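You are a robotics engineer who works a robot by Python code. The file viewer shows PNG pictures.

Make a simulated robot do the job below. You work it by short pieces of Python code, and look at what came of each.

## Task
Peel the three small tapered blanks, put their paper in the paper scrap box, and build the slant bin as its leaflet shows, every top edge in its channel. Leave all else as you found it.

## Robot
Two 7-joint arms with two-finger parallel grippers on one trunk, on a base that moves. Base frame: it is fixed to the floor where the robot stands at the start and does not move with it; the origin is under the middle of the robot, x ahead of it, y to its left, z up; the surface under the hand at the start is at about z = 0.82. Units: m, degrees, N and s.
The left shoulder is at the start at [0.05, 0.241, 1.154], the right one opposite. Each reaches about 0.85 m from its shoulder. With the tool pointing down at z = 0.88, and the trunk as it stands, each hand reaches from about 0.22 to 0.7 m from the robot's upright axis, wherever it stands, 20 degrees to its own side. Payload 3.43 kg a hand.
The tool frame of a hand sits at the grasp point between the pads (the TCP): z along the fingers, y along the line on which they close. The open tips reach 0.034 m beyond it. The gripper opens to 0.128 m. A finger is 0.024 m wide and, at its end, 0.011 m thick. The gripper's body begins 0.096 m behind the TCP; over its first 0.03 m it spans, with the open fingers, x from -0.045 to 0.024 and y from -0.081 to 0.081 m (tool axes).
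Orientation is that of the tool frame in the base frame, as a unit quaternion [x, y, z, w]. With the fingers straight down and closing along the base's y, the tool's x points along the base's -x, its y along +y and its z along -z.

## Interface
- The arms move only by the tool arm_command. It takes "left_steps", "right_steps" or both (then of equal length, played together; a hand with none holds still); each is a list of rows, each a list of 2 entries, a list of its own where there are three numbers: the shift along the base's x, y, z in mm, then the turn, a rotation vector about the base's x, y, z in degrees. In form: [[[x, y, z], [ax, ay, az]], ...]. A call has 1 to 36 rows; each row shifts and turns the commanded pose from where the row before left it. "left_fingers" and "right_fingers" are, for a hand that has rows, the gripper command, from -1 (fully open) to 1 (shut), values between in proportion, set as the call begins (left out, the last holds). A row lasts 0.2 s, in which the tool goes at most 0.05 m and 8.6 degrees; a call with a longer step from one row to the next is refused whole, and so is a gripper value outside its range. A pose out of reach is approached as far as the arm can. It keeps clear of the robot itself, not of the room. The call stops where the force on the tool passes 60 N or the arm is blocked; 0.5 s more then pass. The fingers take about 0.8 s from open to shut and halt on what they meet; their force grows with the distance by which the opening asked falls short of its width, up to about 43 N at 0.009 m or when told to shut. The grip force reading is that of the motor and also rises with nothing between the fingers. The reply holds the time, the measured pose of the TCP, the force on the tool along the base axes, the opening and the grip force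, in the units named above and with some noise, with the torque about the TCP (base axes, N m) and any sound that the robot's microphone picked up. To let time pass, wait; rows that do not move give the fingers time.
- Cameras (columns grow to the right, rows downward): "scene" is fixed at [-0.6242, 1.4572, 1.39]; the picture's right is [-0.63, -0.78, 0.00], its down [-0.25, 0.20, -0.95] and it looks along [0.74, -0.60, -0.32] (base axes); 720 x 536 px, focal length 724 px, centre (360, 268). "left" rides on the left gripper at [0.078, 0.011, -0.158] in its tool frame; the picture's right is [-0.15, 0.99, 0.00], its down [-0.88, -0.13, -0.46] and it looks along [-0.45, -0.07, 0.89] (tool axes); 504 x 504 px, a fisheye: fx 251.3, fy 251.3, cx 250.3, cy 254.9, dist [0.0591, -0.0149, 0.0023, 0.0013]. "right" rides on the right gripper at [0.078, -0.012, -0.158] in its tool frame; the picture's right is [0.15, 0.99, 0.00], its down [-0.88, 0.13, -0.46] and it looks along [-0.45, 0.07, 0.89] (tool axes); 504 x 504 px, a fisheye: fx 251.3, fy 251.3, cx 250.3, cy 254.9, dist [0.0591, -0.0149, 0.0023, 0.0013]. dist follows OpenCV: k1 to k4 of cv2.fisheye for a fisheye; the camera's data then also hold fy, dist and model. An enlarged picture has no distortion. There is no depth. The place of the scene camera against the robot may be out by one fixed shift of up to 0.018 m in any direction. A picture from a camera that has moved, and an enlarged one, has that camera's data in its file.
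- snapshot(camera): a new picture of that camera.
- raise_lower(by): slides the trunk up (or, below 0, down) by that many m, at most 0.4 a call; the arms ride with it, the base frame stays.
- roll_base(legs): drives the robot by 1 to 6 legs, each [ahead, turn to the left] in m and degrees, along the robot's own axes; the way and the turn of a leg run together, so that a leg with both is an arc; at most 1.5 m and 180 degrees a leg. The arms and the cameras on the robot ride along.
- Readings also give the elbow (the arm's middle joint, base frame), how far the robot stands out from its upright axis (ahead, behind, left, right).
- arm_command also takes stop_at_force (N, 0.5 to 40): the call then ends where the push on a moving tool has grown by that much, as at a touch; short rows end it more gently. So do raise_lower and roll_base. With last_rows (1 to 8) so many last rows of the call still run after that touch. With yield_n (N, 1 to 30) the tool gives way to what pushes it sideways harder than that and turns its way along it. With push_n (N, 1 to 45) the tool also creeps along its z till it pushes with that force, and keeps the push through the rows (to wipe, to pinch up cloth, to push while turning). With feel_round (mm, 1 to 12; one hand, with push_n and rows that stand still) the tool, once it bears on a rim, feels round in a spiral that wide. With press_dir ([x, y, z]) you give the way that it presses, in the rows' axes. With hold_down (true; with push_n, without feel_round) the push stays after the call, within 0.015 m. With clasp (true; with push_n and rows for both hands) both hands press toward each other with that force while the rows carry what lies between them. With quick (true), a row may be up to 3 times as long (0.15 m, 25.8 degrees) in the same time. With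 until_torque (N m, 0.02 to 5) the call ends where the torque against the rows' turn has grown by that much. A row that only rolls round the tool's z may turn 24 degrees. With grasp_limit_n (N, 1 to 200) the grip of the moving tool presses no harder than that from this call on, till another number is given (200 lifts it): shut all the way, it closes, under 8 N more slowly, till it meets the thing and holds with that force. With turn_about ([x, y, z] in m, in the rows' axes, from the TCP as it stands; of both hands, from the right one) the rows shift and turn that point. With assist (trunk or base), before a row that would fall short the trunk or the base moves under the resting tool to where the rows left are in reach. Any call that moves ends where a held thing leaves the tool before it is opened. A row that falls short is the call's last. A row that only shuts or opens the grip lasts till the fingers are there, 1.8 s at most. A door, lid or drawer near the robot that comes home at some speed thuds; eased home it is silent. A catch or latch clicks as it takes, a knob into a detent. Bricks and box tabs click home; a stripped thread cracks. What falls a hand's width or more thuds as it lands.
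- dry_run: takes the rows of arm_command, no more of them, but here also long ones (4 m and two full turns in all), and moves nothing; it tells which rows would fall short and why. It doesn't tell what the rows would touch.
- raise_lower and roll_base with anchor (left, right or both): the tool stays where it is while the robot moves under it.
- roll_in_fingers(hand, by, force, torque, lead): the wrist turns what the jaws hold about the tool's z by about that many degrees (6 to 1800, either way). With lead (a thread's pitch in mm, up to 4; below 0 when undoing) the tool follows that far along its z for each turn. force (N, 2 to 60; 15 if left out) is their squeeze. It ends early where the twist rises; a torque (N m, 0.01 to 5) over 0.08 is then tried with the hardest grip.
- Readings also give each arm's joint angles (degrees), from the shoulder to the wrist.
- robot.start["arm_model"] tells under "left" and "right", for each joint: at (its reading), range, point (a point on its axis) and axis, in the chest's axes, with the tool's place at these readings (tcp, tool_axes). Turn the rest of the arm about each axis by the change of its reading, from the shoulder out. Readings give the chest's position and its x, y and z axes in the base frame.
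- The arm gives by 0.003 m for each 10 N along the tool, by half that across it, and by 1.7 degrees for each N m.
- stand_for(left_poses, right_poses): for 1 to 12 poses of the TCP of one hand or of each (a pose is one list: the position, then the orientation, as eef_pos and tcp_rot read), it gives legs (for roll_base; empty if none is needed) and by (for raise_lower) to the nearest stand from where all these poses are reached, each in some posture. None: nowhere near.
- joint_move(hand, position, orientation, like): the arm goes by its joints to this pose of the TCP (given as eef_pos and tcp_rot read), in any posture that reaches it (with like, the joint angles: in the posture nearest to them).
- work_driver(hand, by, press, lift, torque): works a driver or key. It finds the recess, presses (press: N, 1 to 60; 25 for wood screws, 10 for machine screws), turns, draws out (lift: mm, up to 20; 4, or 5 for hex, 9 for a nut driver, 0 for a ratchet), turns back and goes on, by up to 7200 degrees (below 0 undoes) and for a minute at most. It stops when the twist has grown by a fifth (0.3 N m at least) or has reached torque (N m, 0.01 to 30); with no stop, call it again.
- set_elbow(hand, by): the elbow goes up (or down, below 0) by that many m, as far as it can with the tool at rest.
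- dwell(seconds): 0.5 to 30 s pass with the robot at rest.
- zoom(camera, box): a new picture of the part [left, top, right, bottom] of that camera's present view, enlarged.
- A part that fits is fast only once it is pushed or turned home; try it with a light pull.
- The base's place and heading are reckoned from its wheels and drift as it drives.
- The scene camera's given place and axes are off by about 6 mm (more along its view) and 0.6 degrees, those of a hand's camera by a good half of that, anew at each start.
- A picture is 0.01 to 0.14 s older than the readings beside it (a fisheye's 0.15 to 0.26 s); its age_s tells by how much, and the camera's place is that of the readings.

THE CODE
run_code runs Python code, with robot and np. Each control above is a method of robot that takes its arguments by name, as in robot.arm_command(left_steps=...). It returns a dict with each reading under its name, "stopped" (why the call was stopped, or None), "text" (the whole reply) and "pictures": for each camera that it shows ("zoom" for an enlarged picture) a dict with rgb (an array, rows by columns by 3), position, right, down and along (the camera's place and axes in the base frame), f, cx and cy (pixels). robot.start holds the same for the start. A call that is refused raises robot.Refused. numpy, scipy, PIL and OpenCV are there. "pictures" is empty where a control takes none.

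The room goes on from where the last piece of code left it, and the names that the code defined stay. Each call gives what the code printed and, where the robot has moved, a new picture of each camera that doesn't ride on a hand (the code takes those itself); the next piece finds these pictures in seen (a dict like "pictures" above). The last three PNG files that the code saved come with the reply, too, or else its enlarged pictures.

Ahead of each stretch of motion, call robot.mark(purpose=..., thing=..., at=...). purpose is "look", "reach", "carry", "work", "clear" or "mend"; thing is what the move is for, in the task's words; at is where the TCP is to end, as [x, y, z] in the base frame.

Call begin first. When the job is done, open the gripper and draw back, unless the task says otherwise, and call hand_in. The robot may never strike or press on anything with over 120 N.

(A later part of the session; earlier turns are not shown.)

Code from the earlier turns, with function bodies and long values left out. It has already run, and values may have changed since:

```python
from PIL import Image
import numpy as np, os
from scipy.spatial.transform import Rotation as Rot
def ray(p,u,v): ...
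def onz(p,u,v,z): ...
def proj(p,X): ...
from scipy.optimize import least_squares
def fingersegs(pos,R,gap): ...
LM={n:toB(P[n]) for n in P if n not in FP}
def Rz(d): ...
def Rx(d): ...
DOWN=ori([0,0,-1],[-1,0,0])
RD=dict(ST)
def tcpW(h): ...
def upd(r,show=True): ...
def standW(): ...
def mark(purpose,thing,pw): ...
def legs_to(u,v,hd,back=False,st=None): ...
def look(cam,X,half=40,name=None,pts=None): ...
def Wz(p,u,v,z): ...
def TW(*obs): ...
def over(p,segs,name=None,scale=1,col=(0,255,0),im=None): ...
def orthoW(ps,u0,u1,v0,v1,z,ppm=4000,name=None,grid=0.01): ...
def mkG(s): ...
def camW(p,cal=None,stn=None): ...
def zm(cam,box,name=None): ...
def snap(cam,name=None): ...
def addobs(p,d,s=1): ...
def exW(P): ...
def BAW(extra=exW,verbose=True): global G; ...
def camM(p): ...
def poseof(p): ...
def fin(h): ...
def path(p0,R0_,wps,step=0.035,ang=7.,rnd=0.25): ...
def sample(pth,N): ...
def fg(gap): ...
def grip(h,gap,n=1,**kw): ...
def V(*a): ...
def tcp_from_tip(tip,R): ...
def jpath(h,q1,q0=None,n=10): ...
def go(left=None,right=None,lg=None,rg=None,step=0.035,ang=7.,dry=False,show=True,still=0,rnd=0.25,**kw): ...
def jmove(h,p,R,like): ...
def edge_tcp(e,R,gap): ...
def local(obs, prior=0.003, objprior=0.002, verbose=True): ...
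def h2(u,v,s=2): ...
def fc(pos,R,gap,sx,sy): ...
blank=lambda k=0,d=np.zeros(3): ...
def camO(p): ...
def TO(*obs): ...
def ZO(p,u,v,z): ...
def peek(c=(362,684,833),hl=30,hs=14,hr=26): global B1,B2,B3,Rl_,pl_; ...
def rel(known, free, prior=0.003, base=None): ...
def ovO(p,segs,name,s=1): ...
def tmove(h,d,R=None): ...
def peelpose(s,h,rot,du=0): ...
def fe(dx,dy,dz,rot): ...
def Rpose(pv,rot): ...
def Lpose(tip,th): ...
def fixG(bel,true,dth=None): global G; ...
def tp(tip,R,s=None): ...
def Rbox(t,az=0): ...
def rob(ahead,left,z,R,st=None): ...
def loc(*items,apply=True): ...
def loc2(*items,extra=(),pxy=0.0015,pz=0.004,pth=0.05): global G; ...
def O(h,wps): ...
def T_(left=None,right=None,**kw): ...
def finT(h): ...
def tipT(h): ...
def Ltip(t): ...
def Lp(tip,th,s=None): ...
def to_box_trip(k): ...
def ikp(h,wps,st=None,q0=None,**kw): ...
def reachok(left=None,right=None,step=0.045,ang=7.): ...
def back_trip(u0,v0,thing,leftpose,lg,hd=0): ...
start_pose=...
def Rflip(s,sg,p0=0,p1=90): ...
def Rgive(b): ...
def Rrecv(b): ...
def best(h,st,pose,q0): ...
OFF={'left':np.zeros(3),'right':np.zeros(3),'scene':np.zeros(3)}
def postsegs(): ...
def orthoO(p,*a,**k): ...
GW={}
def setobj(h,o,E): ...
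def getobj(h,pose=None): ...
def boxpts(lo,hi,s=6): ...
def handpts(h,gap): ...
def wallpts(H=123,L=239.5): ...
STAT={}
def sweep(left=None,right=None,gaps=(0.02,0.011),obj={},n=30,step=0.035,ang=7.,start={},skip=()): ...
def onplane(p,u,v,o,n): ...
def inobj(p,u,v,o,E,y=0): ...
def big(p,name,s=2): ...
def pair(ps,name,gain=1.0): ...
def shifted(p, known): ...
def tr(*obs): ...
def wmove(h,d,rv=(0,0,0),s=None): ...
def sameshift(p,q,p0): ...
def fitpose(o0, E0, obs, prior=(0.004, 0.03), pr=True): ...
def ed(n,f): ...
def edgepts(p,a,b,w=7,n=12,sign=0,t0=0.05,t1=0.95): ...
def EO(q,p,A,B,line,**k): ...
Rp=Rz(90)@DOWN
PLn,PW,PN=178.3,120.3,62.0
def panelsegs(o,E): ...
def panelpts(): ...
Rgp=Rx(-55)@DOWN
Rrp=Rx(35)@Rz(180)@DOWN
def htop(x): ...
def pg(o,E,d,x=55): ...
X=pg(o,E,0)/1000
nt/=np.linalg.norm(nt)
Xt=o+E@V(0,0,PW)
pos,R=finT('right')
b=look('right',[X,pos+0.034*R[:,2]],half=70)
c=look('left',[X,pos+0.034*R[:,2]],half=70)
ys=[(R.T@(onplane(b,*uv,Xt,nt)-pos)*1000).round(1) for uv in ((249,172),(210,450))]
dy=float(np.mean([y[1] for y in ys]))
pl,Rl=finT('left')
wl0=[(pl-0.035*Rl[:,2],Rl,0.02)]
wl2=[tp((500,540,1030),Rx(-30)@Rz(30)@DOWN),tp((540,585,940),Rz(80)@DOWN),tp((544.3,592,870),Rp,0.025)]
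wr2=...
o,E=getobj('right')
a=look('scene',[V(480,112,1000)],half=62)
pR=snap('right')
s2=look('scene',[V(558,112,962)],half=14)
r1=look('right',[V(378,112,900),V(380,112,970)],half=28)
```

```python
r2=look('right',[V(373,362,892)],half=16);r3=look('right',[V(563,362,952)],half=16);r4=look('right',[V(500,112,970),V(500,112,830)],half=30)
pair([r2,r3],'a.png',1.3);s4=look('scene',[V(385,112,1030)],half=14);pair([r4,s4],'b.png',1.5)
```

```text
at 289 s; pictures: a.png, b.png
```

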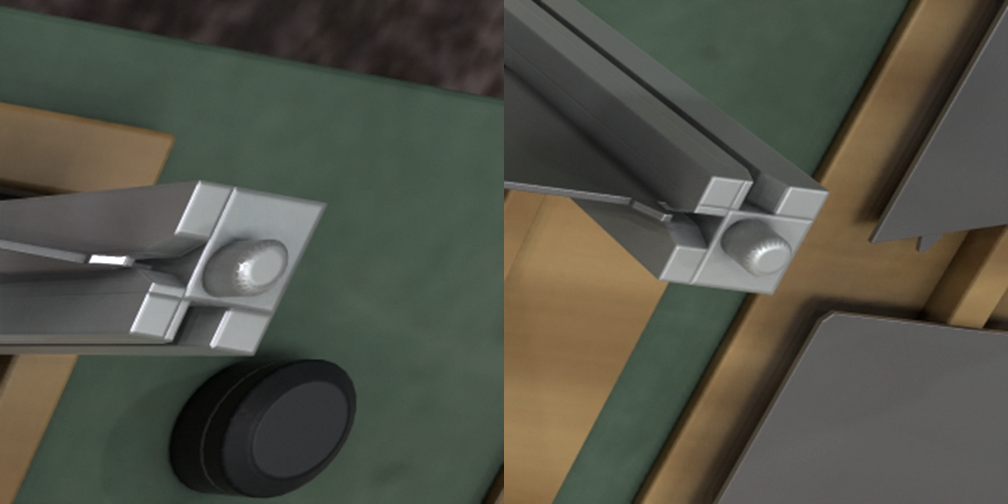

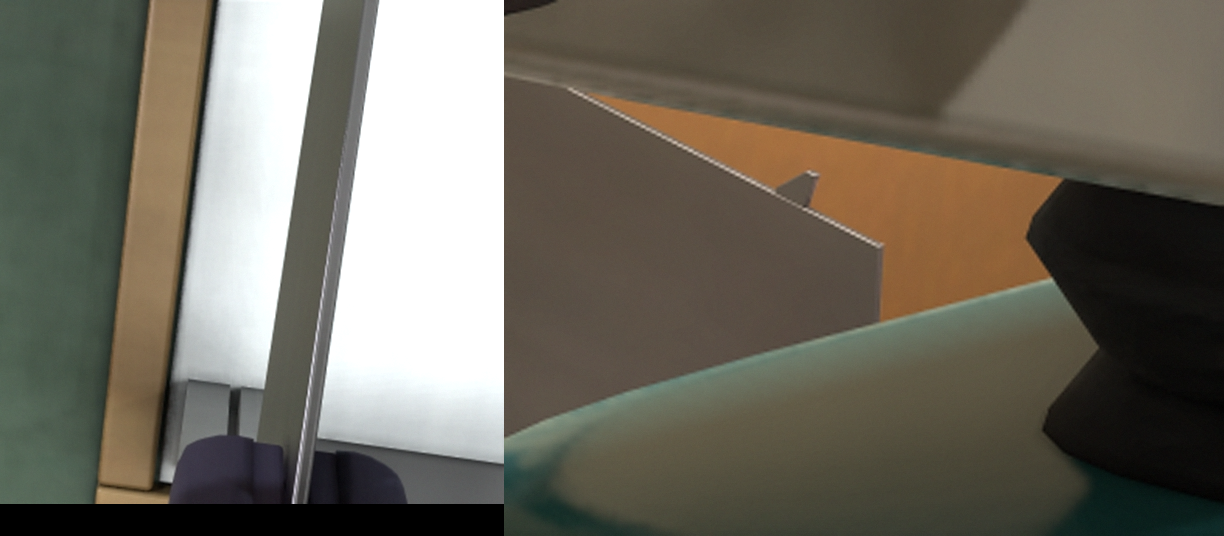

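```python
def pnp(items,pt=0.004,prr=0.5):
    # items: [(pic,{name or mm-tuple:(u,v)})]; returns a function giving the corrected camera of any picture of this moment
    rs=[(ray(camO(p),*uv),LM[k] if isinstance(k,str) else V(*k)) for p,d in items for k,uv in d.items()]
    def res(x):
        Rm=Rot.from_rotvec(x[3:]).as_matrix();r=[]
        for (c,d),X in rs:
            d=Rm@d;w=X-c-x[:3];r+=list((w-d*(w@d))/0.0003)
        return np.r_[r,x[:3]/pt,x[3:]/np.radians(prr)]
    s=least_squares(res,np.zeros(6),loss='soft_l1',x_scale=[.001]*3+[.003]*3)
    print('pnp res',(np.linalg.norm(s.fun[:-6].reshape(-1,3),axis=1)*.3).round(1),'t',(s.x[:3]*1000).round(1),'r',np.degrees(s.x[3:]).round(2))
    Rm=Rot.from_rotvec(s.x[3:]).as_matrix()
    def f(p):
        q=camO(p);q['position']=q['position']+s.x[:3]
        for k in ('right','down','along'): q[k]=Rm@np.array(q[k])
        return q
    f.t=s.x[:3];f.R=Rm
    return f
fr=pnp([(r1,{'FRo':(198,202),'FRs':(180,341),'FRs0':(176,383)}),(r2,{'FLw':(199,181),'FLo':(327,204),'FLs':(253,354),'FLi':(130,334)}),
        (r3,{'BLi':(209,176),'BLs':(324,192),'BLo':(270,294),'BLw':(155,279)}),(r4,{'BRs0':(188,380)})])
q2=shifted(s2,[('BRw',224,331),('BRi',341,355),('BRs',429,329)]);q4=sameshift(s4,q2,s2)
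def pe(n,f):
    y=.75*f
    return {'top':((0,y,PW),(PLn,y,PN)),'bot':((0,y,0),(PLn,y,0)),'w':((0,y,0),(0,y,PW)),'n':((PLn,y,0),(PLn,y,PN))}[n]
obs=EO(q2,s2,(364,0),(358,215),pe('w',-1),w=5)+EO(q2,s2,(372,243),(715,300),pe('bot',-1),w=5)+[(q4,374,248,(PLn,-.75,PN),None),(q4,64,89,*pe('top',-1))]\
  +[(fr(r1),325,137,(PLn,0,PN),None)]+EO(fr(r1),r1,(266,300),(237,500),pe('bot',1),w=4)+EO(fr(r4),r4,(323,0),(266,380),pe('bot',1),w=4)+EO(fr(r4),r4,(378,0),(318,420),pe('top',-1),w=4)
o2,E2=fitpose(o,E,obs,prior=(0.004,0.02))
def rep(o2,E2):
    for nm,A in (('wide bottom',(0,0,0)),('narrow bottom',(PLn,0,0)),('wide top',(0,0,PW))): print(nm,((o2+E2@V(*A))*1000).round(1),end='; ')
    print()
rep(o2,E2)
```

```text
pnp res [0.2 0.2 0.2 0.1 0.  0.3 0.1 0.1 0.4 0.2 0.2 0.3] t [ 1.9 -0.9  0.9] r [0.32 0.12 0.03]
scene shift [-0.54 -0.25 -0.1 ] res [0.23 0.32 0.09]
res [ 0.2  0.2 -0.  -0.1 -0.  -0.  -0.   0.1  0.4 -0.1 -0.1 -0.   0.   0.1  0.2  0.   0.1] d [-1.5  0.8 -2.5] rot [-0.06  1.58  0.08]
wide bottom [556.7 114.  967.5]; narrow bottom [378.5 114.1 972.3]; wide top [ 560.   114.5 1087.7];
at 289 s; pictures: none, as the robot has not moved
```

```python
def objmove(h,o2,E2,ot,Et,s=None):
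    # commanded pose that takes the object from its measured pose (o2,E2) to (ot,Et)
    p0,Rc=start_pose(h);pt_,_=finT(h);dR=Et@E2.T
    w=(p0+(ot+dR@(pt_-o2))-pt_,dR@Rc)
    return w if s is None else w+(s,)
Et=np.array([[-1.,0,0],[0,-1,0],[0,0,1]])
OFF['right']=OFF['right']+V(0.8,0.8,0.5)
setobj('right',o2,E2);print(GW['right'])
w=[objmove('right',o2,E2,V(555.8,112.6,962),Et,0.005),objmove('right',o2,E2,V(555.8,112.6,944),Et,0.006),objmove('right',o2,E2,V(557.2,112.6,904),Et,0.012)]
r=go(right=w,stop_at_force=6,rnd=0,still=1)
o,E=getobj('right');rep(o,E)
s2=look('scene',[V(550,112,940)],half=24);r1=look('right',[V(378,112,892),V(380,112,965)],half=32)
pair([s2,r1],'b.png',1.3)
```

```text
(array([-0.0567, -0.    ,  0.1133]), array([[ 0.9996, -0.0015, -0.0277],
       [-0.0015, -1.    ,  0.0011],
       [-0.0277, -0.0011, -0.9996]]))
t 292.0 stopped: None
  * right joints allow a turn about the tool's z of [290.0, -50.0]
  left W [543.9545 596.1333 902.2   ] z [ 0.003 -0.003 -1.   ] F [ 0.1387  0.6861 -1.1   ] gap 0.116 gf 0.0 q [90.2, 54.8, -105.9, 109.4, 84.7, -74.9, 149.4] elb [0.38 0.84 1.22]
  right W [ 498.329   115.4457 1015.6   ] z [ 0.029  0.005 -1.   ] F [ 0.097  -0.5297 -1.5   ] gap 0.0007 gf 43.0 q [88.8, 54.2, -83.1, 115.7, -89.2, 94.5, -122.7] elb [ 0.32 -0.13  1.22]
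   right fin [ 497.6  114.6 1013.1] err [0.2 1.4 0.7] [ 0.07 -0.    0.23]
wide bottom [556.7 113.8 904.4]; narrow bottom [378.4 112.7 904.5]; wide top [ 556.7  113.2 1024.7];
at 292 s; pictures: scene, b.png
```

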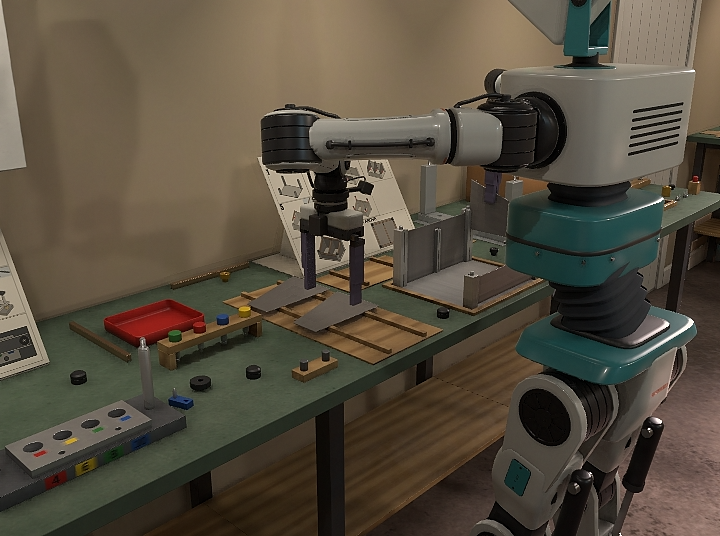

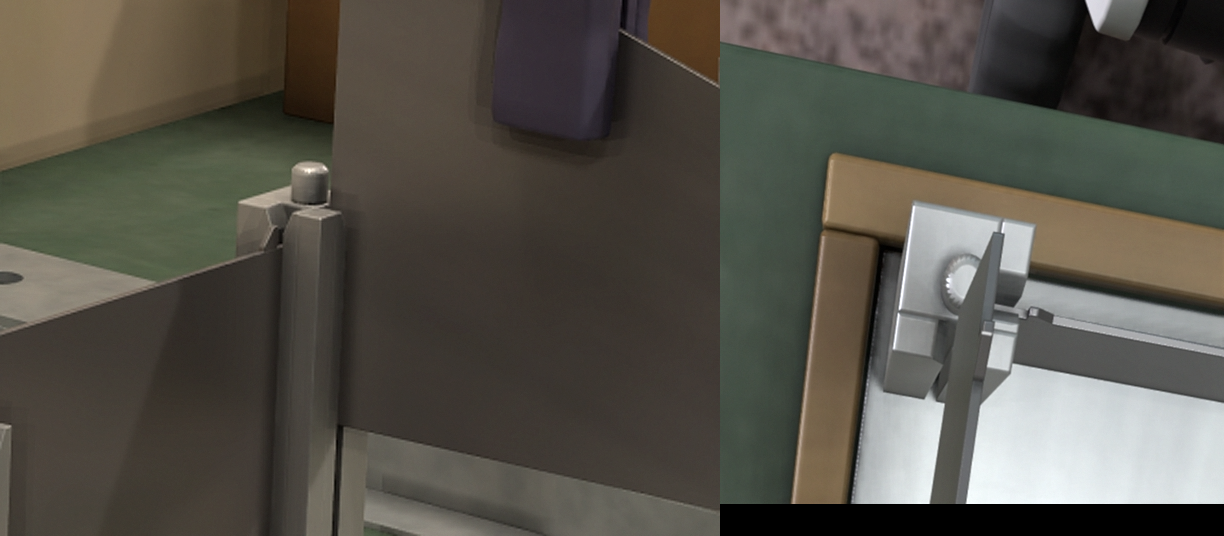

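```python
qr=shifted(r1,[('FRo',193,201),('FRw',316,225),('FRi',291,373),('FRs',169,348),('FRs0',164,392)])
print('narrow top',onz(qr,279,233,0.9663)*1000)
e,_,_=edgepts(r1,(238,330),(211,500),w=4);print([onz(qr,*x,0.9044)*1000 for x in e])
print('chamfer top',onz(qr,241,305,0.9064)*1000)
```

```text
right shift [ 0.68 -0.12  0.2 ] res [0.32 0.22 0.21 0.63 0.07]
narrow top [377.9997 112.9922 966.3   ]
[array([382.1493, 111.9966, 904.4   ]), array([405.2785, 112.1296, 904.4   ])]
chamfer top [377.667  112.2284 906.4   ]
at 292 s; pictures: none, as the robot has not moved
```

```python
w=[wmove('right',(1.2,-0.2,-3),s=0.003),wmove('right',(1.2,-0.2,-18),s=0.005),wmove('right',(0.8,-0.2,-74),s=0.012),wmove('right',(0.8,-0.2,-86),s=0.003)]
r=go(right=w,stop_at_force=10,rnd=0)
o,E=getobj('right');rep(o,E)
s2=look('scene',[V(480,112,880)],half=45);ovO(s2,panelsegs(V(557.45,112.6,822.3),Et),'a.png')
r1=look('right',[V(378,112,892),V(450,112,822)],half=40,name='b.png')
```

```text
t 296.2 stopped: None
  * right joints allow a turn about the tool's z of [300.0, -50.0]
  left W [543.8961 596.3492 902.3   ] z [ 0.003 -0.003 -1.   ] F [ 0.5485 -0.3149  0.7   ] gap 0.116 gf 0.0 q [90.2, 54.8, -105.9, 109.4, 84.7, -74.9, 149.4] elb [0.38 0.84 1.22]
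  right W [498.7795 115.1506 931.6   ] z [ 0.025  0.006 -1.   ] F [2.1574 0.0741 4.1   ] gap 0.0007 gf 43.4 q [79.6, 53.8, -87.9, 114.7, -99.3, 85.9, -123.0] elb [ 0.31 -0.13  1.19]
   right fin [499.8 115.  930.5] err [1.6 2.  4. ] [-0.04  0.11  0.06]
wide bottom [558.6 113.8 821.6]; narrow bottom [380.3 113.2 822. ]; wide top [558.9 113.5 941.9];
at 296 s; pictures: scene, a.png, b.png
```

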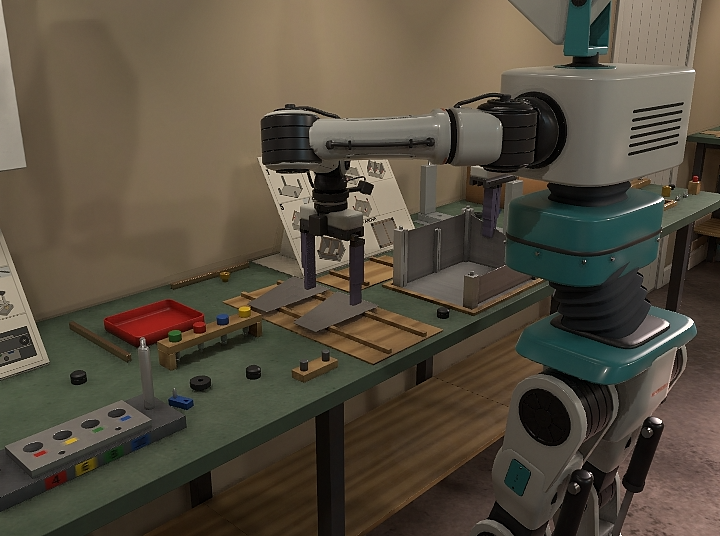

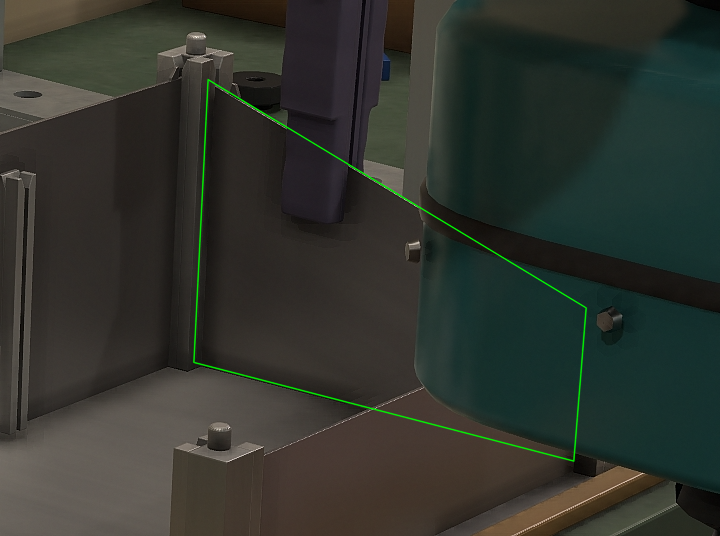

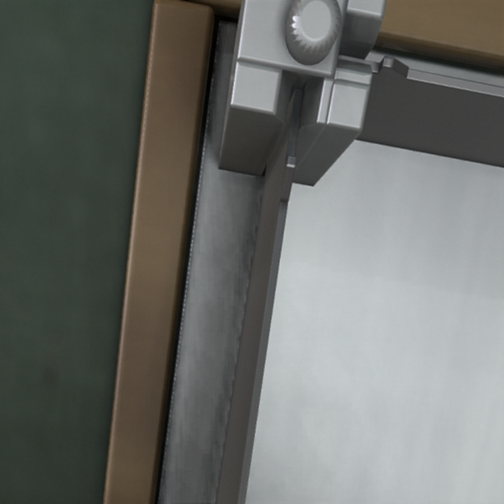

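```python
STAT['pR']=V(557.45,112.6,822.3)+panelpts()@Et.T
pL=snap('left');print(tipT('left')*1000)
orthoO(pL,0.48,0.79,0.48,0.72,0.8319,ppm=3000,name='a.png',grid=0.02)
pos,R=finT('left');a=look('scene',[V(544,592,850)],half=45);ovO(a,fingersegs(pos,R,RD['left_finger_gap']),'b.png')
```

```text
[542.953  593.4642 870.273 ]
at 296 s; pictures: a.png, b.png
```

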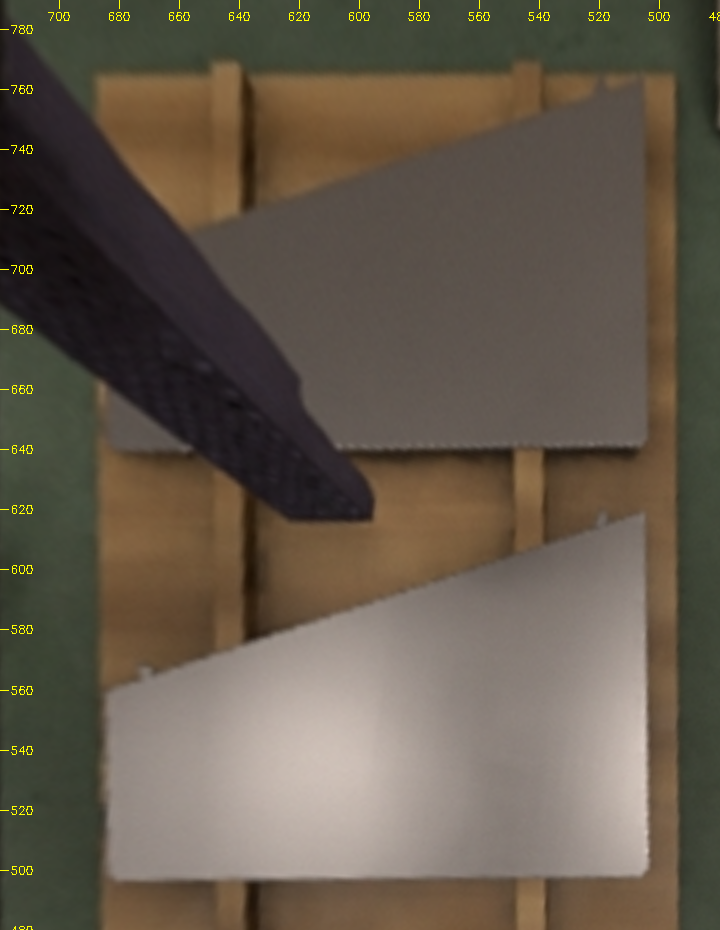

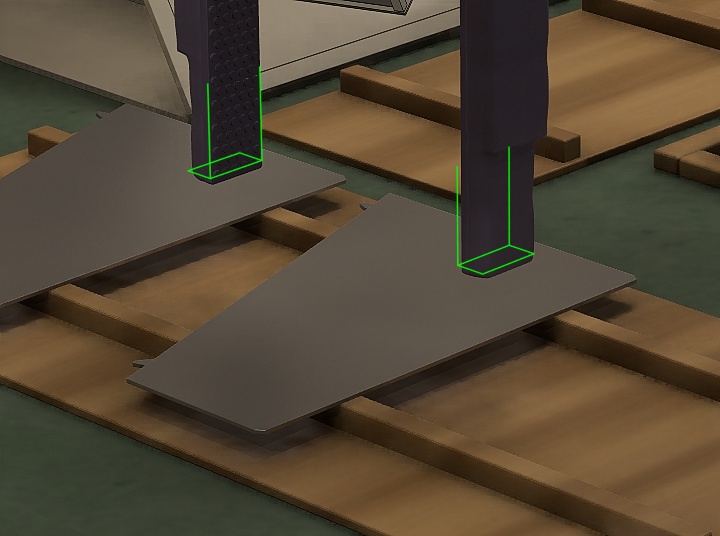

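```python
mark('clear','first tapered panel',finT('right')[0]+V(0,0,55))
go(right=[wmove('right',(0,0,3.5))],rg=0.024,still=2,show=False)
OFF['left']=OFF['left']+V(0,-1,-2)
mark('reach','second tapered panel',tp((544.3,592,825),Rp)[0])
go(left=[wmove('left',(1.5,0.3,-27)),wmove('left',(1.5,0.3,-42.5),s=0.006)],right=[wmove('right',(-2,0,52))],step=0.02,stop_at_force=6,still=1,lg=0.112)
pL=snap('left');print(tipT('left')*1000)
orthoO(pL,0.48,0.65,0.48,0.72,0.8319,ppm=3500,name='a.png',grid=0.02)
pos,R=finT('left');a=look('scene',[V(544,592,835)],half=40);ovO(a,fingersegs(pos,R,RD['left_finger_gap']),'b.png')
```

```text
t 299.7 stopped: None
  * left joints allow a turn about the tool's z of [320.0, -20.0]
  * right joints allow a turn about the tool's z of [290.0, -50.0]
  left W [546.3872 596.5599 861.1   ] z [ 0.003 -0.003 -1.   ] F [-0.1189 -0.5881 -0.7   ] gap 0.1122 gf 0.0 q [86.1, 52.9, -108.4, 106.2, 81.4, -70.0, 149.3] elb [0.38 0.83 1.2 ]
  right W [496.4657 115.3121 985.4   ] z [ 0.025  0.008 -1.   ] F [-0.0782  0.1178 -0.3   ] gap 0.0238 gf 0.0 q [87.0, 54.6, -86.6, 116.3, -92.2, 90.6, -122.5] elb [ 0.31 -0.13  1.21]
   left fin [547.4 596.5 860.1] err [ 0.1  1.7 -0.4] [-0.17 -0.11  0.23]
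   right fin [497.5 114.3 981.8] err [ 1.2  1.3 -0.2] [-0.04  0.01  0.05]
[545.9335 592.8703 825.1476]
at 300 s; pictures: scene, a.png, b.png
```

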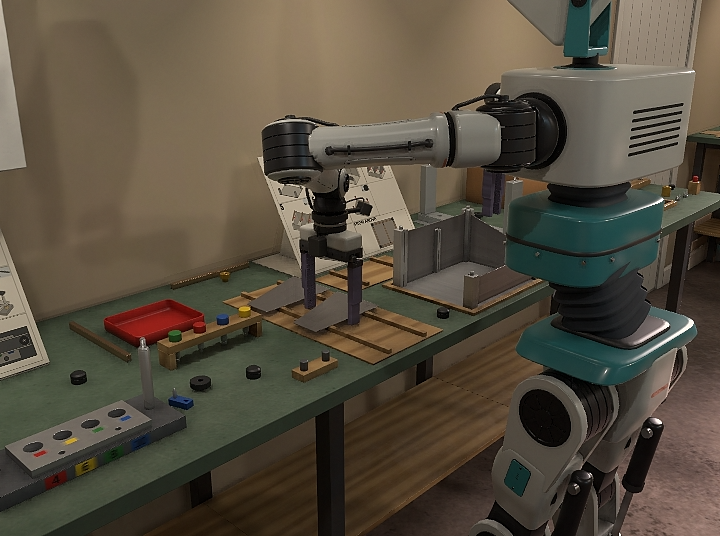

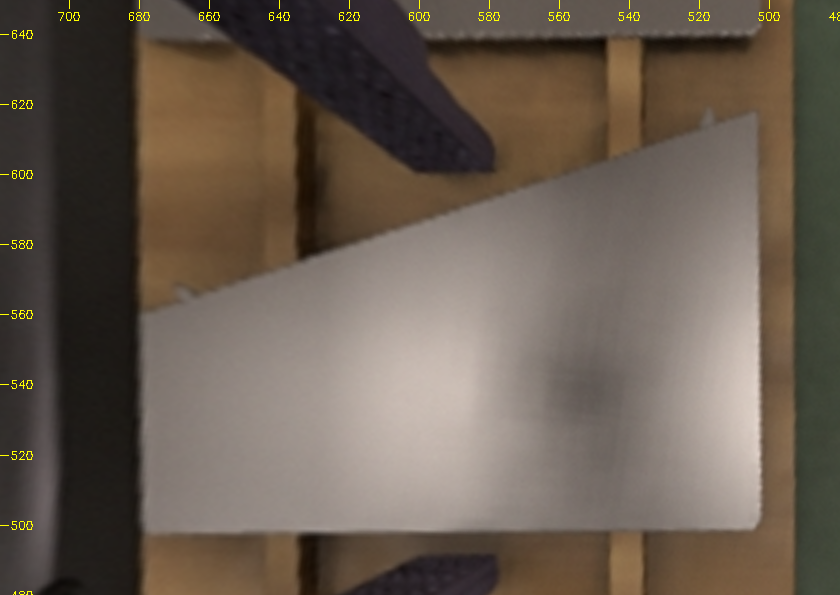

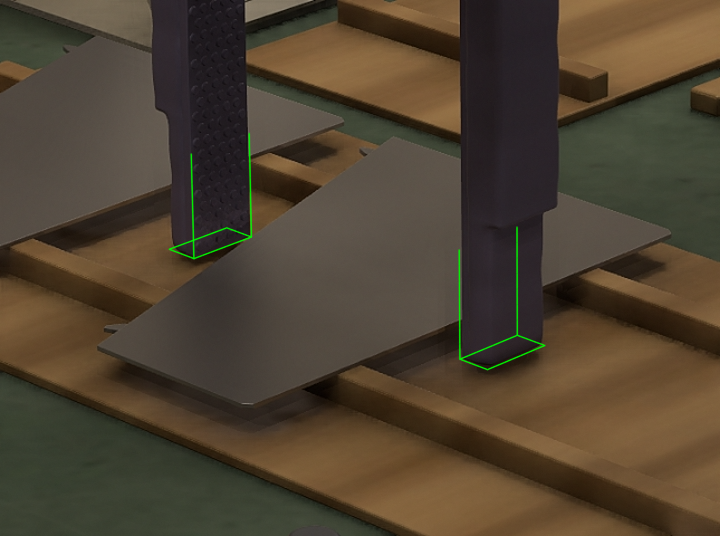

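```python
go(left=[wmove('left',(0,0,-0.7))],lg=0,still=4)
def autoedges(p,q,o,E,edges,w=4,n=14):
    obs=[]
    for line,t0,t1,sg in edges:
        A,B=np.array(line[0],float),np.array(line[1],float)
        uv=proj(q,np.array([o+E@((A+t*(B-A))/1000) for t in (t0,t1)]))
        e,sd,k=edgepts(p,uv[0],uv[1],w=w,n=n,sign=sg)
        if sd<0.7: obs+=[(q,*e[0],*line),(q,*e[1],*line)]
        else: print('edge dropped',line,sd)
    return obs
def panel_in_left(name='a.png',w=9):
    o,E=getobj('left');c=look('left',[o+E@V(x,0,z) for x,z in ((0,0),(0,PW),(PLn,0),(PLn,PN))],half=100);q=camO(c)
    ed_=[(pe('bot',1),0.05,0.4,0),(pe('top',1),0.12,0.4,0),(pe('top',1),0.65,0.88,0),(pe('w',1),0.1,0.9,0),(pe('n',1),0.1,0.9,0)]
    o2,E2=fitpose(o,E,autoedges(c,q,o,E,ed_,w=w),prior=(0.003,0.015))
    ovO(c,panelsegs(o2,E2),name);return o2,E2
GW['left']=(np.array([0.0905,0.0475,0.0288]),np.array([[-1.,0,0],[0,0,-1],[0,-1,0]]))
setobj('left',*panel_in_left());print(GW['left'])
wl=[wmove('left',(0,0,12),s=0.008),tp((540,575,900),Rp),tp((495,505,990),Rx(-22)@Rz(35)@DOWN),tp((460,440,1030),Rgp)]
wl[0]=(wl[0][0]+OFF['left'],)+wl[0][1:]
o,E=getobj('left',wl[-1]);print(o*1000,E)
wr=[tp((480,135,1030),Rz(-40)@DOWN),tp((445,220,1100),Rx(15)@Rz(-130)@DOWN),tp(pg(o,E,85),Rrp),tp(pg(o,E,30),Rrp)]
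ikp('left',wl);ikp('right',wr)
sweep(wl,wr,gaps=(0.094,0.024),obj={'left':panelpts()})
```

```text
t 301.2 stopped: None
  * left_mean force [0.03, 0.23, 0.33]
  * right_mean force [0.52, 0.03, 0.13]
  * left joints allow a turn about the tool's z of [320.0, -20.0]
  left W [545.4665 597.052  859.9   ] z [ 0.003 -0.003 -1.   ] F [-0.9802  0.1981  1.8   ] gap 0.0942 gf 41.6 q [86.0, 52.9, -108.4, 106.1, 81.3, -69.9, 149.3] elb [0.38 0.83 1.2 ]
  right W [496.4657 115.3121 985.1   ] z [ 0.025  0.008 -1.   ] F [-1.1188 -0.488  -0.6   ] gap 0.0238 gf 0.1 q [87.0, 54.6, -86.6, 116.3, -92.3, 90.6, -122.5] elb [ 0.31 -0.13  1.21]
   left fin [548.2 596.2 859.5] err [ 0.9  1.4 -0.3] [-0.16 -0.02  0.25]
res [ 0.   0.3  0.1  0.  -0.3 -0.3 -0.2  0.4 -0.3  0. ] d [-1.   1.1  0.5] rot [-0.21 -0.81 -1.08]
(array([0.0894, 0.0485, 0.0283]), array([[-0.9998, -0.0038,  0.0189],
       [-0.019 ,  0.014 , -0.9997],
       [ 0.0036, -0.9999, -0.0141]]))
[370.6456 472.4986 993.5219] [[ 0.9998  0.0038 -0.0189]
 [-0.0138  0.8271 -0.5619]
 [ 0.0135  0.5621  0.827 ]]
left [ 75.  54. -93. 107.  77. -79. 148.] err 0.000 elbow [0.38 0.83 1.17] wrist [0.55 0.59 1.11]
left [ 63.  51. -66. 111.  75. -98. 149.] err 0.000 elbow [0.37 0.82 1.13] wrist [0.54 0.57 1.17]
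left [ 62.  59. -54. 123.  95. -88.  99.] err 0.000 elbow [0.34 0.85 1.15] wrist [0.49 0.61 1.24]
left [ 40.  72. -42. 129. 115. -55.  44.] err 0.000 elbow [0.27 0.89 1.15] wrist [0.46 0.66 1.18]
right [ 99.  51. -86. 117. -80.  97. -78.] err 0.000 elbow [ 0.32 -0.12  1.26] wrist [0.48 0.14 1.3 ]
right [105.  50. -79. 120. -65.  90.  20.] err 0.000 elbow [ 0.33 -0.11  1.28] wrist [0.45 0.15 1.36]
right [109.  40. -80. 121. -60.  66.  80.] err 0.000 elbow [ 0.36 -0.07  1.31] wrist [0.42 0.21 1.37]
right [106.  35. -85. 122. -68.  60.  84.] err 0.000 elbow [ 0.38 -0.05  1.3 ] wrist [0.42 0.24 1.32]
{('left', 'table'): (5, 0), ('left_obj', 'table'): (10, 0), ('right', 'BR'): (42, 0), ('right', 'back'): (43, 0), ('right', 'pR'): (22, 0), ('left_obj', 'BL'): (55, 12), ('left_obj', 'back'): (75, 12), ('left_obj', 'right'): (25, 29), ('left', 'right'): (21, 29)}
at 301 s; pictures: scene, a.png
```

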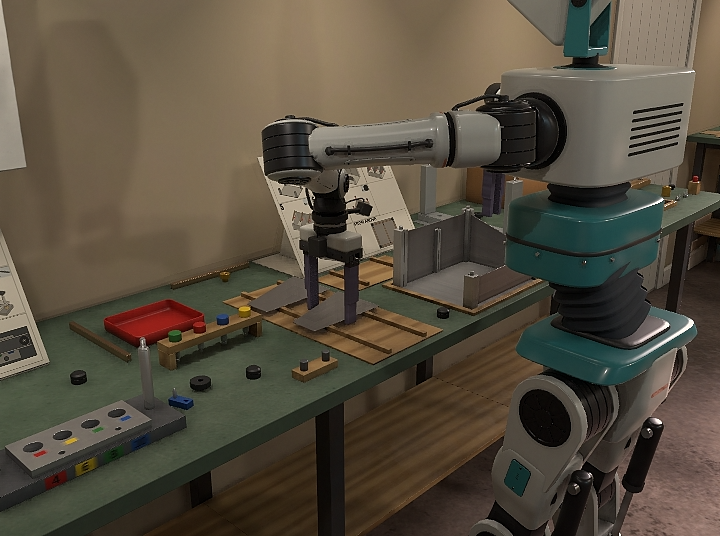

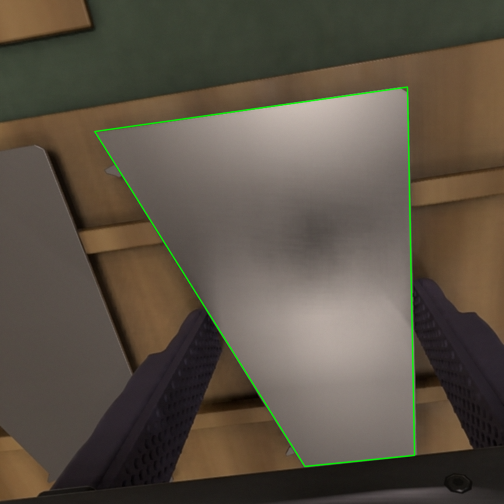

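```python
def inplane_only(h):
    t,M=GW[h];ex=M[:,0].copy();ex[2]=0;ex/=np.linalg.norm(ex);ey=np.array([0,0,-1.]);GW[h]=(t,np.c_[ex,ey,np.cross(ex,ey)])
inplane_only('left');print(GW['left'])
wl=O('left',wl)
OFF['left']=V(-2,1,0.5);OFF['right']=V(-1.5,-3,0.5)
wl[-1]=O('left',[tp((460,440,1030),Rgp)])[0]
o,E=getobj('left',tp((460,440,1030),Rgp));Rt=np.c_[E[:,0],-E[:,1],-E[:,2]]
wr=[tp((480,135,1030),Rz(-40)@DOWN),tp((445,220,1100),Rx(15)@Rz(-130)@DOWN),tp(pg(o,E,85),Rt),tp(pg(o,E,30),Rt)]
mark('carry','second tapered panel',wl[-1][0])
go(left=wl,right=O('right',wr),still=2,ang=7,step=0.03,rg=0.026)
def hoview():
    global o,E,pos,R,X,b,c,nt,Xt
    o,E=getobj('left');pos,R=finT('right');fs=fingersegs(pos,R,RD['right_finger_gap'])
    X=pg(o,E,0)/1000
    b=look('right',[X,pos+0.034*R[:,2]],half=70);c=look('left',[X,pos+0.034*R[:,2]],half=70)
    ia=over(b,[np.asarray(x)-OFF['right'] for x in panelsegs(o,E)+fs]);ib=over(c,[np.asarray(x)-OFF['left'] for x in panelsegs(o,E)+fs])
    Image.fromarray(np.concatenate([ia,ib],1)).save('c.png');pair([b,c],'b.png',1.4)
    print('grip point in right tool',(R.T@(X-pos)*1000).round(1),(R.T@E).round(3))
    nt=E@np.array([(PW-PN)/PLn,0,1.]);nt/=np.linalg.norm(nt);Xt=o+E@V(0,0,PW)
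hoview()
```

```text
(array([0.0894, 0.0485, 0.0283]), array([[-0.9998,  0.    ,  0.019 ],
       [-0.019 ,  0.    , -0.9998],
       [ 0.    , -1.    ,  0.    ]]))
t 308.1 stopped: None
  * left_mean force [-0.05, -0.17, -1.68]
  * right_mean force [0.29, 0.12, -0.01]
  * left joints allow a turn about the tool's z of [210.0, -140.0]
  * right joints allow a turn about the tool's z of [170.0, -260.0]
  left W [ 459.3895  469.9853 1049.1   ] z [-0.    -0.818 -0.575] F [-0.5704 -0.8029 -2.    ] gap 0.0941 gf 41.9 q [79.7, 77.2, -86.1, 128.7, 125.4, -45.0, 37.1] elb [0.28 0.9  1.2 ]
  right W [ 425.8115  381.0749 1134.1   ] z [ 0.014  0.574 -0.819] F [-0.9218 -0.0178 -0.4   ] gap 0.026 gf 0.0 q [108.0, 34.3, -86.4, 122.2, -67.6, 58.6, 84.5] elb [ 0.38 -0.05  1.3 ]
   left fin [ 460.5  468.3 1048.5] err [-1.5  1.5 -0.5] [0.02 0.25 0.03]
   right fin [ 428.1  382.8 1132.4] err [4.2 3.3 2.3] [-0.01  0.15  0.2 ]
grip point in right tool [-5.2  3.  65. ] [[ 1.     0.003 -0.   ]
 [ 0.003 -1.     0.001]
 [-0.    -0.001 -1.   ]]
at 308 s; pictures: scene, c.png, b.png
```

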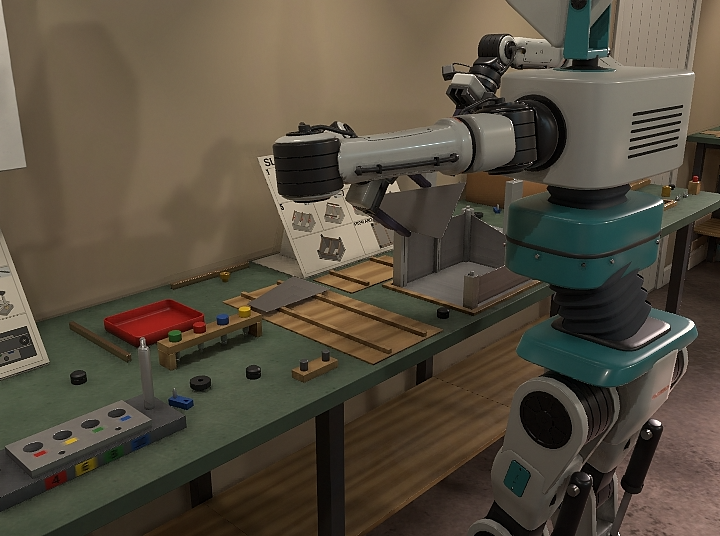

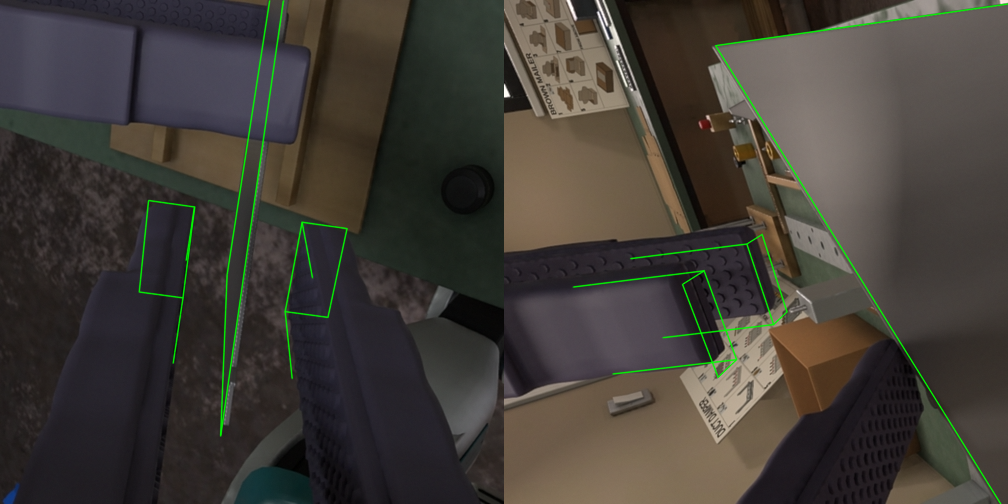

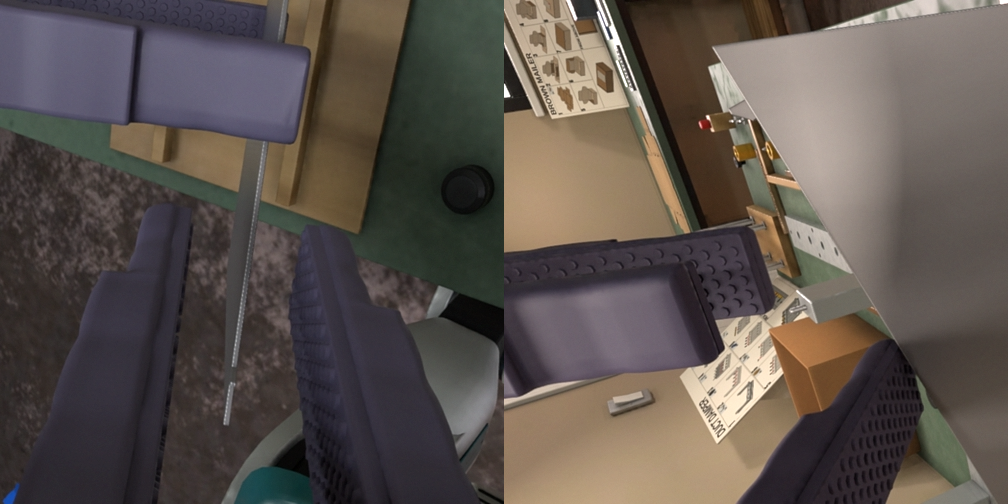

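```python
for uv in ((285,0),(264,145),(226,424)):
    print(uv,(R.T@(onplane(b,*uv,Xt,nt)-pos)*1000).round(1))
print('panel corner',inobj(c,208,46,o,E,0.75))
print('near finger outer tip corners',inobj(c,171,266,o,E,25),inobj(c,206,360,o,E,25))
print('left finger side in right tool',[(R.T@(onplane(b,*uv,o+E@V(0,0,106),E[:,2])-pos)*1000).round(1) for uv in ((293,143),(130,123))])
```

```text
(285, 0) [56.   3.7 85. ]
(264, 145) [19.3  3.6 73. ]
(226, 424) [-56.8   4.   48.2]
panel corner [  0.1   0.7 120.8]
near finger outer tip corners [ 44.3  25.  134.6] [ 68.3  25.  134.9]
left finger side in right tool [array([23.8, 10.3, 61.3]), array([ 22.8, -32.5,  61.3])]
at 308 s; pictures: none, as the robot has not moved
```

```python
tgt=tmove('right',(0,3.7,57))
mark('reach','second tapered panel',tgt[0])
go(right=[tmove('right',(0,3.7,22)),tgt],step=0.016,still=1,stop_at_force=5,rg=0.022)
pos,R=finT('right')
b=look('right',[X,pos+0.034*R[:,2]],half=70);c=look('left',[X,pos+0.034*R[:,2]],half=70);pair([b,c],'b.png',1.4)
```

```text
t 310.9 stopped: None
  * right joints allow a turn about the tool's z of [180.0, -260.0]
  left W [ 459.3895  469.9853 1049.1   ] z [-0.    -0.818 -0.575] F [ 0.1762 -0.1376 -1.6   ] gap 0.0941 gf 41.7 q [80.2, 77.2, -85.8, 128.8, 125.6, -45.4, 37.6] elb [0.27 0.89 1.2 ]
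  right W [ 425.9514  411.5512 1084.3   ] z [ 0.014  0.574 -0.819] F [-0.1376 -0.1762 -0.2   ] gap 0.0219 gf 0.0 q [106.1, 28.4, -93.2, 121.9, -75.8, 51.4, 88.9] elb [ 0.4  -0.02  1.29]
   right fin [ 429.3  412.6 1083.9] err [4.2 3.5 2.6] [0.   0.21 0.14]
at 311 s; pictures: scene, b.png
```

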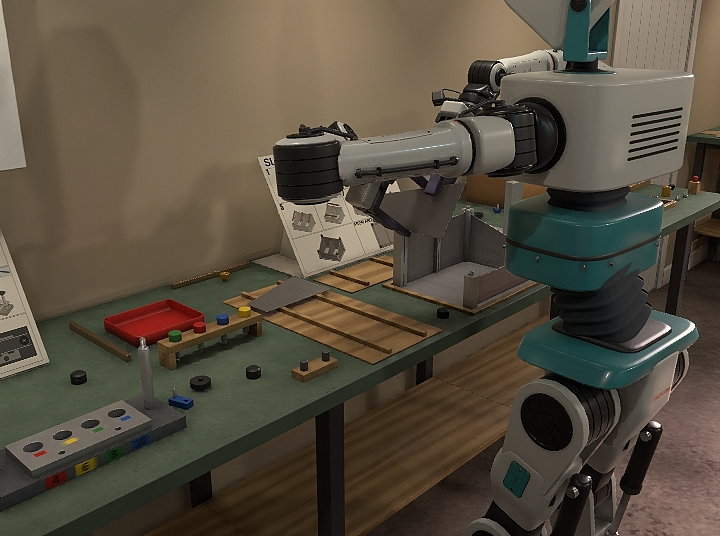

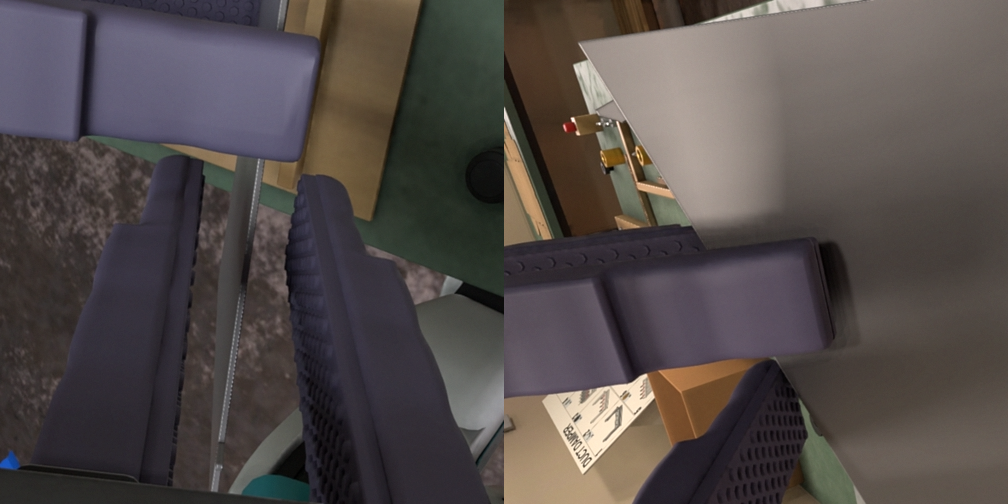

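```python
ys=[(R.T@(onplane(b,*uv,Xt,nt)-pos)*1000).round(1) for uv in ((261,162),(221,440))];print(ys)
f1,f2=inobj(c,302,240,o,E,21),inobj(c,319,350,o,E,21);print(f1,f2,'corner',inobj(c,75,43,o,E,.75))
dy=float(np.mean([y[1] for y in ys]))
go(right=[tmove('right',(0,np.clip(dy,-3,3)*0.8,0))],rg=0,still=4)
GW['right']=(np.array([-(f1[0]+f2[0])/2000,0,0.1108]),np.array([[1.,0,0],[0,-1,0],[0,0,-1]]));print(GW['right'][0])
pl,Rl=finT('left')
wl0=[(pl-0.035*Rl[:,2],Rl,0.02)]
wl2=[tp((540,540,1030),Rx(-30)@Rz(30)@DOWN),tp((670,585,950),Rz(80)@DOWN),tp((686.5,592,870),Rp,0.025)]
xg=557.45+GW['right'][0][0]*1000
wr2=[tp((435,350,1080),Rx(15)@Rz(-165)@DOWN),tp((465,275,1085),Rz(-100)@DOWN),tp((495,240,1070),Rz(-20)@DOWN),tp((xg,237.6,1030),DOWN,0.02)]
ikp('left',wl0+wl2);ikp('right',wr2+[tp((498.5,237.6,899),DOWN)])
sweep(wl2,wr2,gaps=(0.116,0.0015),obj={'right':panelpts()},start={'left':wl0[0][:2]})
```

```text
[array([18.9,  0.8, 16.2]), array([-40.6,   0.7,  -3.3])]
[43.6 21.  76.3] [68.8 21.  77.9] corner [  0.4   0.8 120.5]
t 312.6 stopped: None
  * left_mean force [-0.33, 0.0, -1.76]
  * right_mean force [0.33, -0.3, 0.23]
  * right joints allow a turn about the tool's z of [180.0, -260.0]
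  left W [ 459.4093  470.0833 1049.1   ] z [-0.    -0.818 -0.575] F [ 0.1376  0.1762 -1.4   ] gap 0.0941 gf 41.0 q [80.1, 77.3, -85.8, 128.8, 125.6, -45.3, 37.5] elb [0.27 0.89 1.2 ]
  right W [ 426.1673  411.6095 1084.2   ] z [ 0.014  0.574 -0.819] F [ 0.4703 -0.1971 -0.3   ] gap 0.0009 gf 42.7 q [106.1, 28.4, -93.2, 121.9, -75.8, 51.4, 89.0] elb [ 0.4  -0.02  1.29]
   right fin [ 429.5  412.6 1083.8] err [0.2 0.5 0.3] [ 0.01  0.04 -0.06]
[-0.0562  0.      0.1108]
left [ 82.  83. -83. 128. 132. -51.  33.] err 0.000 elbow [0.25 0.91 1.21] wrist [0.46 0.69 1.2 ]
left [ 94.  68. -85. 110. 115. -76.  75.] err 0.000 elbow [0.32 0.88 1.22] wrist [0.54 0.68 1.26]
left [ 96.  39. -98.  77.  96. -86. 121.] err 0.000 elbow [0.43 0.77 1.24] wrist [0.67 0.58 1.22]
left [  88.   36. -101.   69.   93.  -78.  127.] err 0.000 elbow [0.44 0.75 1.2 ] wrist [0.69 0.59 1.14]
right [114.  27. -91. 115. -64.  75.  69.] err 0.000 elbow [ 0.39 -0.02  1.33] wrist [0.44 0.28 1.34]
right [112.  27. -87. 108. -68.  95.  -1.] err 0.000 elbow [ 0.39 -0.01  1.32] wrist [0.47 0.28 1.36]
right [106.  31. -86. 106. -73.  98. -87.] err 0.000 elbow [ 0.39 -0.04  1.29] wrist [0.49 0.24 1.34]
right [  99.   32.  -85.  107.  -79.   97. -107.] err 0.000 elbow [ 0.39 -0.04  1.26] wrist [0.5  0.24 1.3 ]
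right [  82.   33.  -89.  110.  -97.   89. -107.] err 0.000 elbow [ 0.39 -0.04  1.18] wrist [0.5  0.24 1.17]
{('left', 'right'): (9, 0), ('left', 'right_obj'): (30, 0), ('right_obj', 'BL'): (60, 4), ('right_obj', 'back'): (8, 29), ('left', 'table'): (51, 29), ('right_obj', 'front'): (70, 29)}
at 313 s; pictures: scene
```

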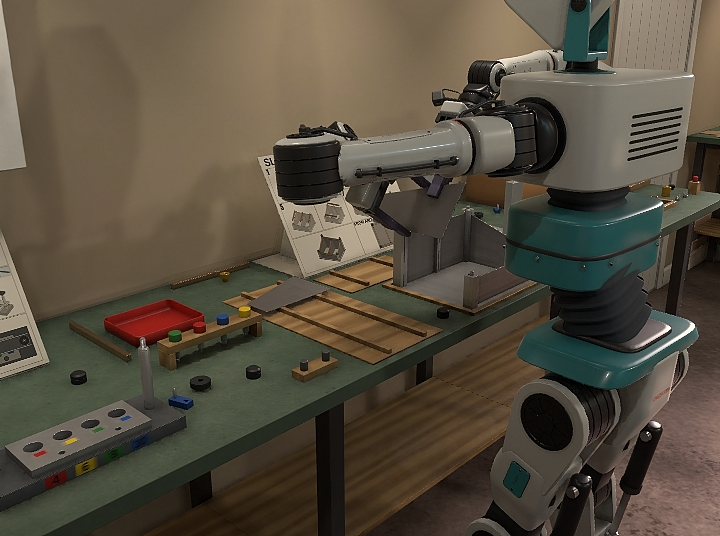

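```python
mark('clear','second tapered panel',wl0[0][0])
grip('left',0.116,1)
T_(left=wl0,show=False)
mark('carry','second tapered panel',tp((xg,237.6,899),DOWN)[0])
OFF['left']=V(-1.5,-3,-0.5);OFF['right']=V(-0.7,-1.7,3)
T_(left=wl2,right=wr2,still=2,ang=7)
o,E=getobj('right');rep(o,E)
s2=look('scene',[V(558,237.6,945)],half=16);s4=look('scene',[V(385,237.6,1010)],half=14);s5=look('scene',[V(470,237.6,980)],half=55)
r1=look('right',[V(378,237.6,866),V(380,237.6,1015)],half=30);r2=look('right',[V(373,362,892)],half=16);r3=look('right',[V(563,362,952)],half=16);r5=look('right',[V(373,112,892)],half=16);r6=look('right',[V(563,112,952)],half=16)
r4=look('right',[V(500,237.6,955),V(540,237.6,830)],half=30)
pair([s2,s4],'a.png',1.6)
def grid(ps,name,gain=1.3,cols=3):
    rows=[np.concatenate([p['rgb'] for p in ps[i:i+cols]]+[np.zeros_like(ps[0]['rgb'])]*(cols-len(ps[i:i+cols])),1) for i in range(0,len(ps),cols)]
    Image.fromarray(np.clip(np.concatenate(rows,0)*gain,0,255).astype(np.uint8)).save(name)
grid([r1,r2,r3,r4,r5,r6],'b.png');ovO(s5,panelsegs(o,E),'c.png')
```

```text
t 313.4 stopped: None
  * left_mean force [-0.43, 0.12, -0.7]
  * right_mean force [-0.07, -0.25, -0.21]
  * left joints allow a turn about the tool's z of [210.0, -140.0]
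  left W [ 459.5272  470.1615 1049.2   ] z [-0.    -0.818 -0.575] F [-0.098   0.0198  0.7   ] gap 0.1162 gf 0.0 q [80.1, 77.3, -85.8, 128.8, 125.7, -45.3, 37.5] elb [0.27 0.89 1.2 ]
  right W [ 425.795   411.7868 1084.1   ] z [ 0.013  0.572 -0.82 ] F [ 0.7268  0.5673 -0.5   ] gap 0.0009 gf 42.8 q [106.1, 28.3, -93.3, 121.8, -75.7, 51.4, 89.0] elb [ 0.4  -0.02  1.29]
t 320.7 stopped: None
  * left_mean force [0.15, -0.06, -0.53]
  * right_mean force [0.07, 0.0, -2.03]
  * left joints allow a turn about the tool's z of [290.0, -40.0]
  * right joints allow a turn about the tool's z of [280.0, -60.0]
  left W [686.5506 595.9829 904.6   ] z [ 0.009  0.002 -1.   ] F [-0.4119 -0.0188  0.1   ] gap 0.1162 gf 0.1 q [88.0, 36.5, -101.5, 69.8, 92.6, -77.3, 127.1] elb [0.44 0.76 1.2 ]
  right W [ 498.677   239.3318 1060.3   ] z [-0.004 -0.002 -1.   ] F [ 0.0584 -0.2158 -2.1   ] gap 0.0009 gf 43.7 q [95.8, 31.7, -81.9, 108.1, -81.5, 99.2, -106.3] elb [ 0.4  -0.04  1.25]
   left fin [688.7 594.8 903. ] err [ 0.7 -0.2 -1.5] [-0.11 -0.36 -0.03]
   right fin [ 497.7  237.9 1057.3] err [-4.3 -1.4 -3.7] [-0.18  0.29 -0.21]
wide bottom [552.6 235.6 949.2]; narrow bottom [374.3 236.3 950.1]; wide top [ 553.2  236.  1069.5];
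at 321 s; pictures: scene, a.png, b.png, c.png
```

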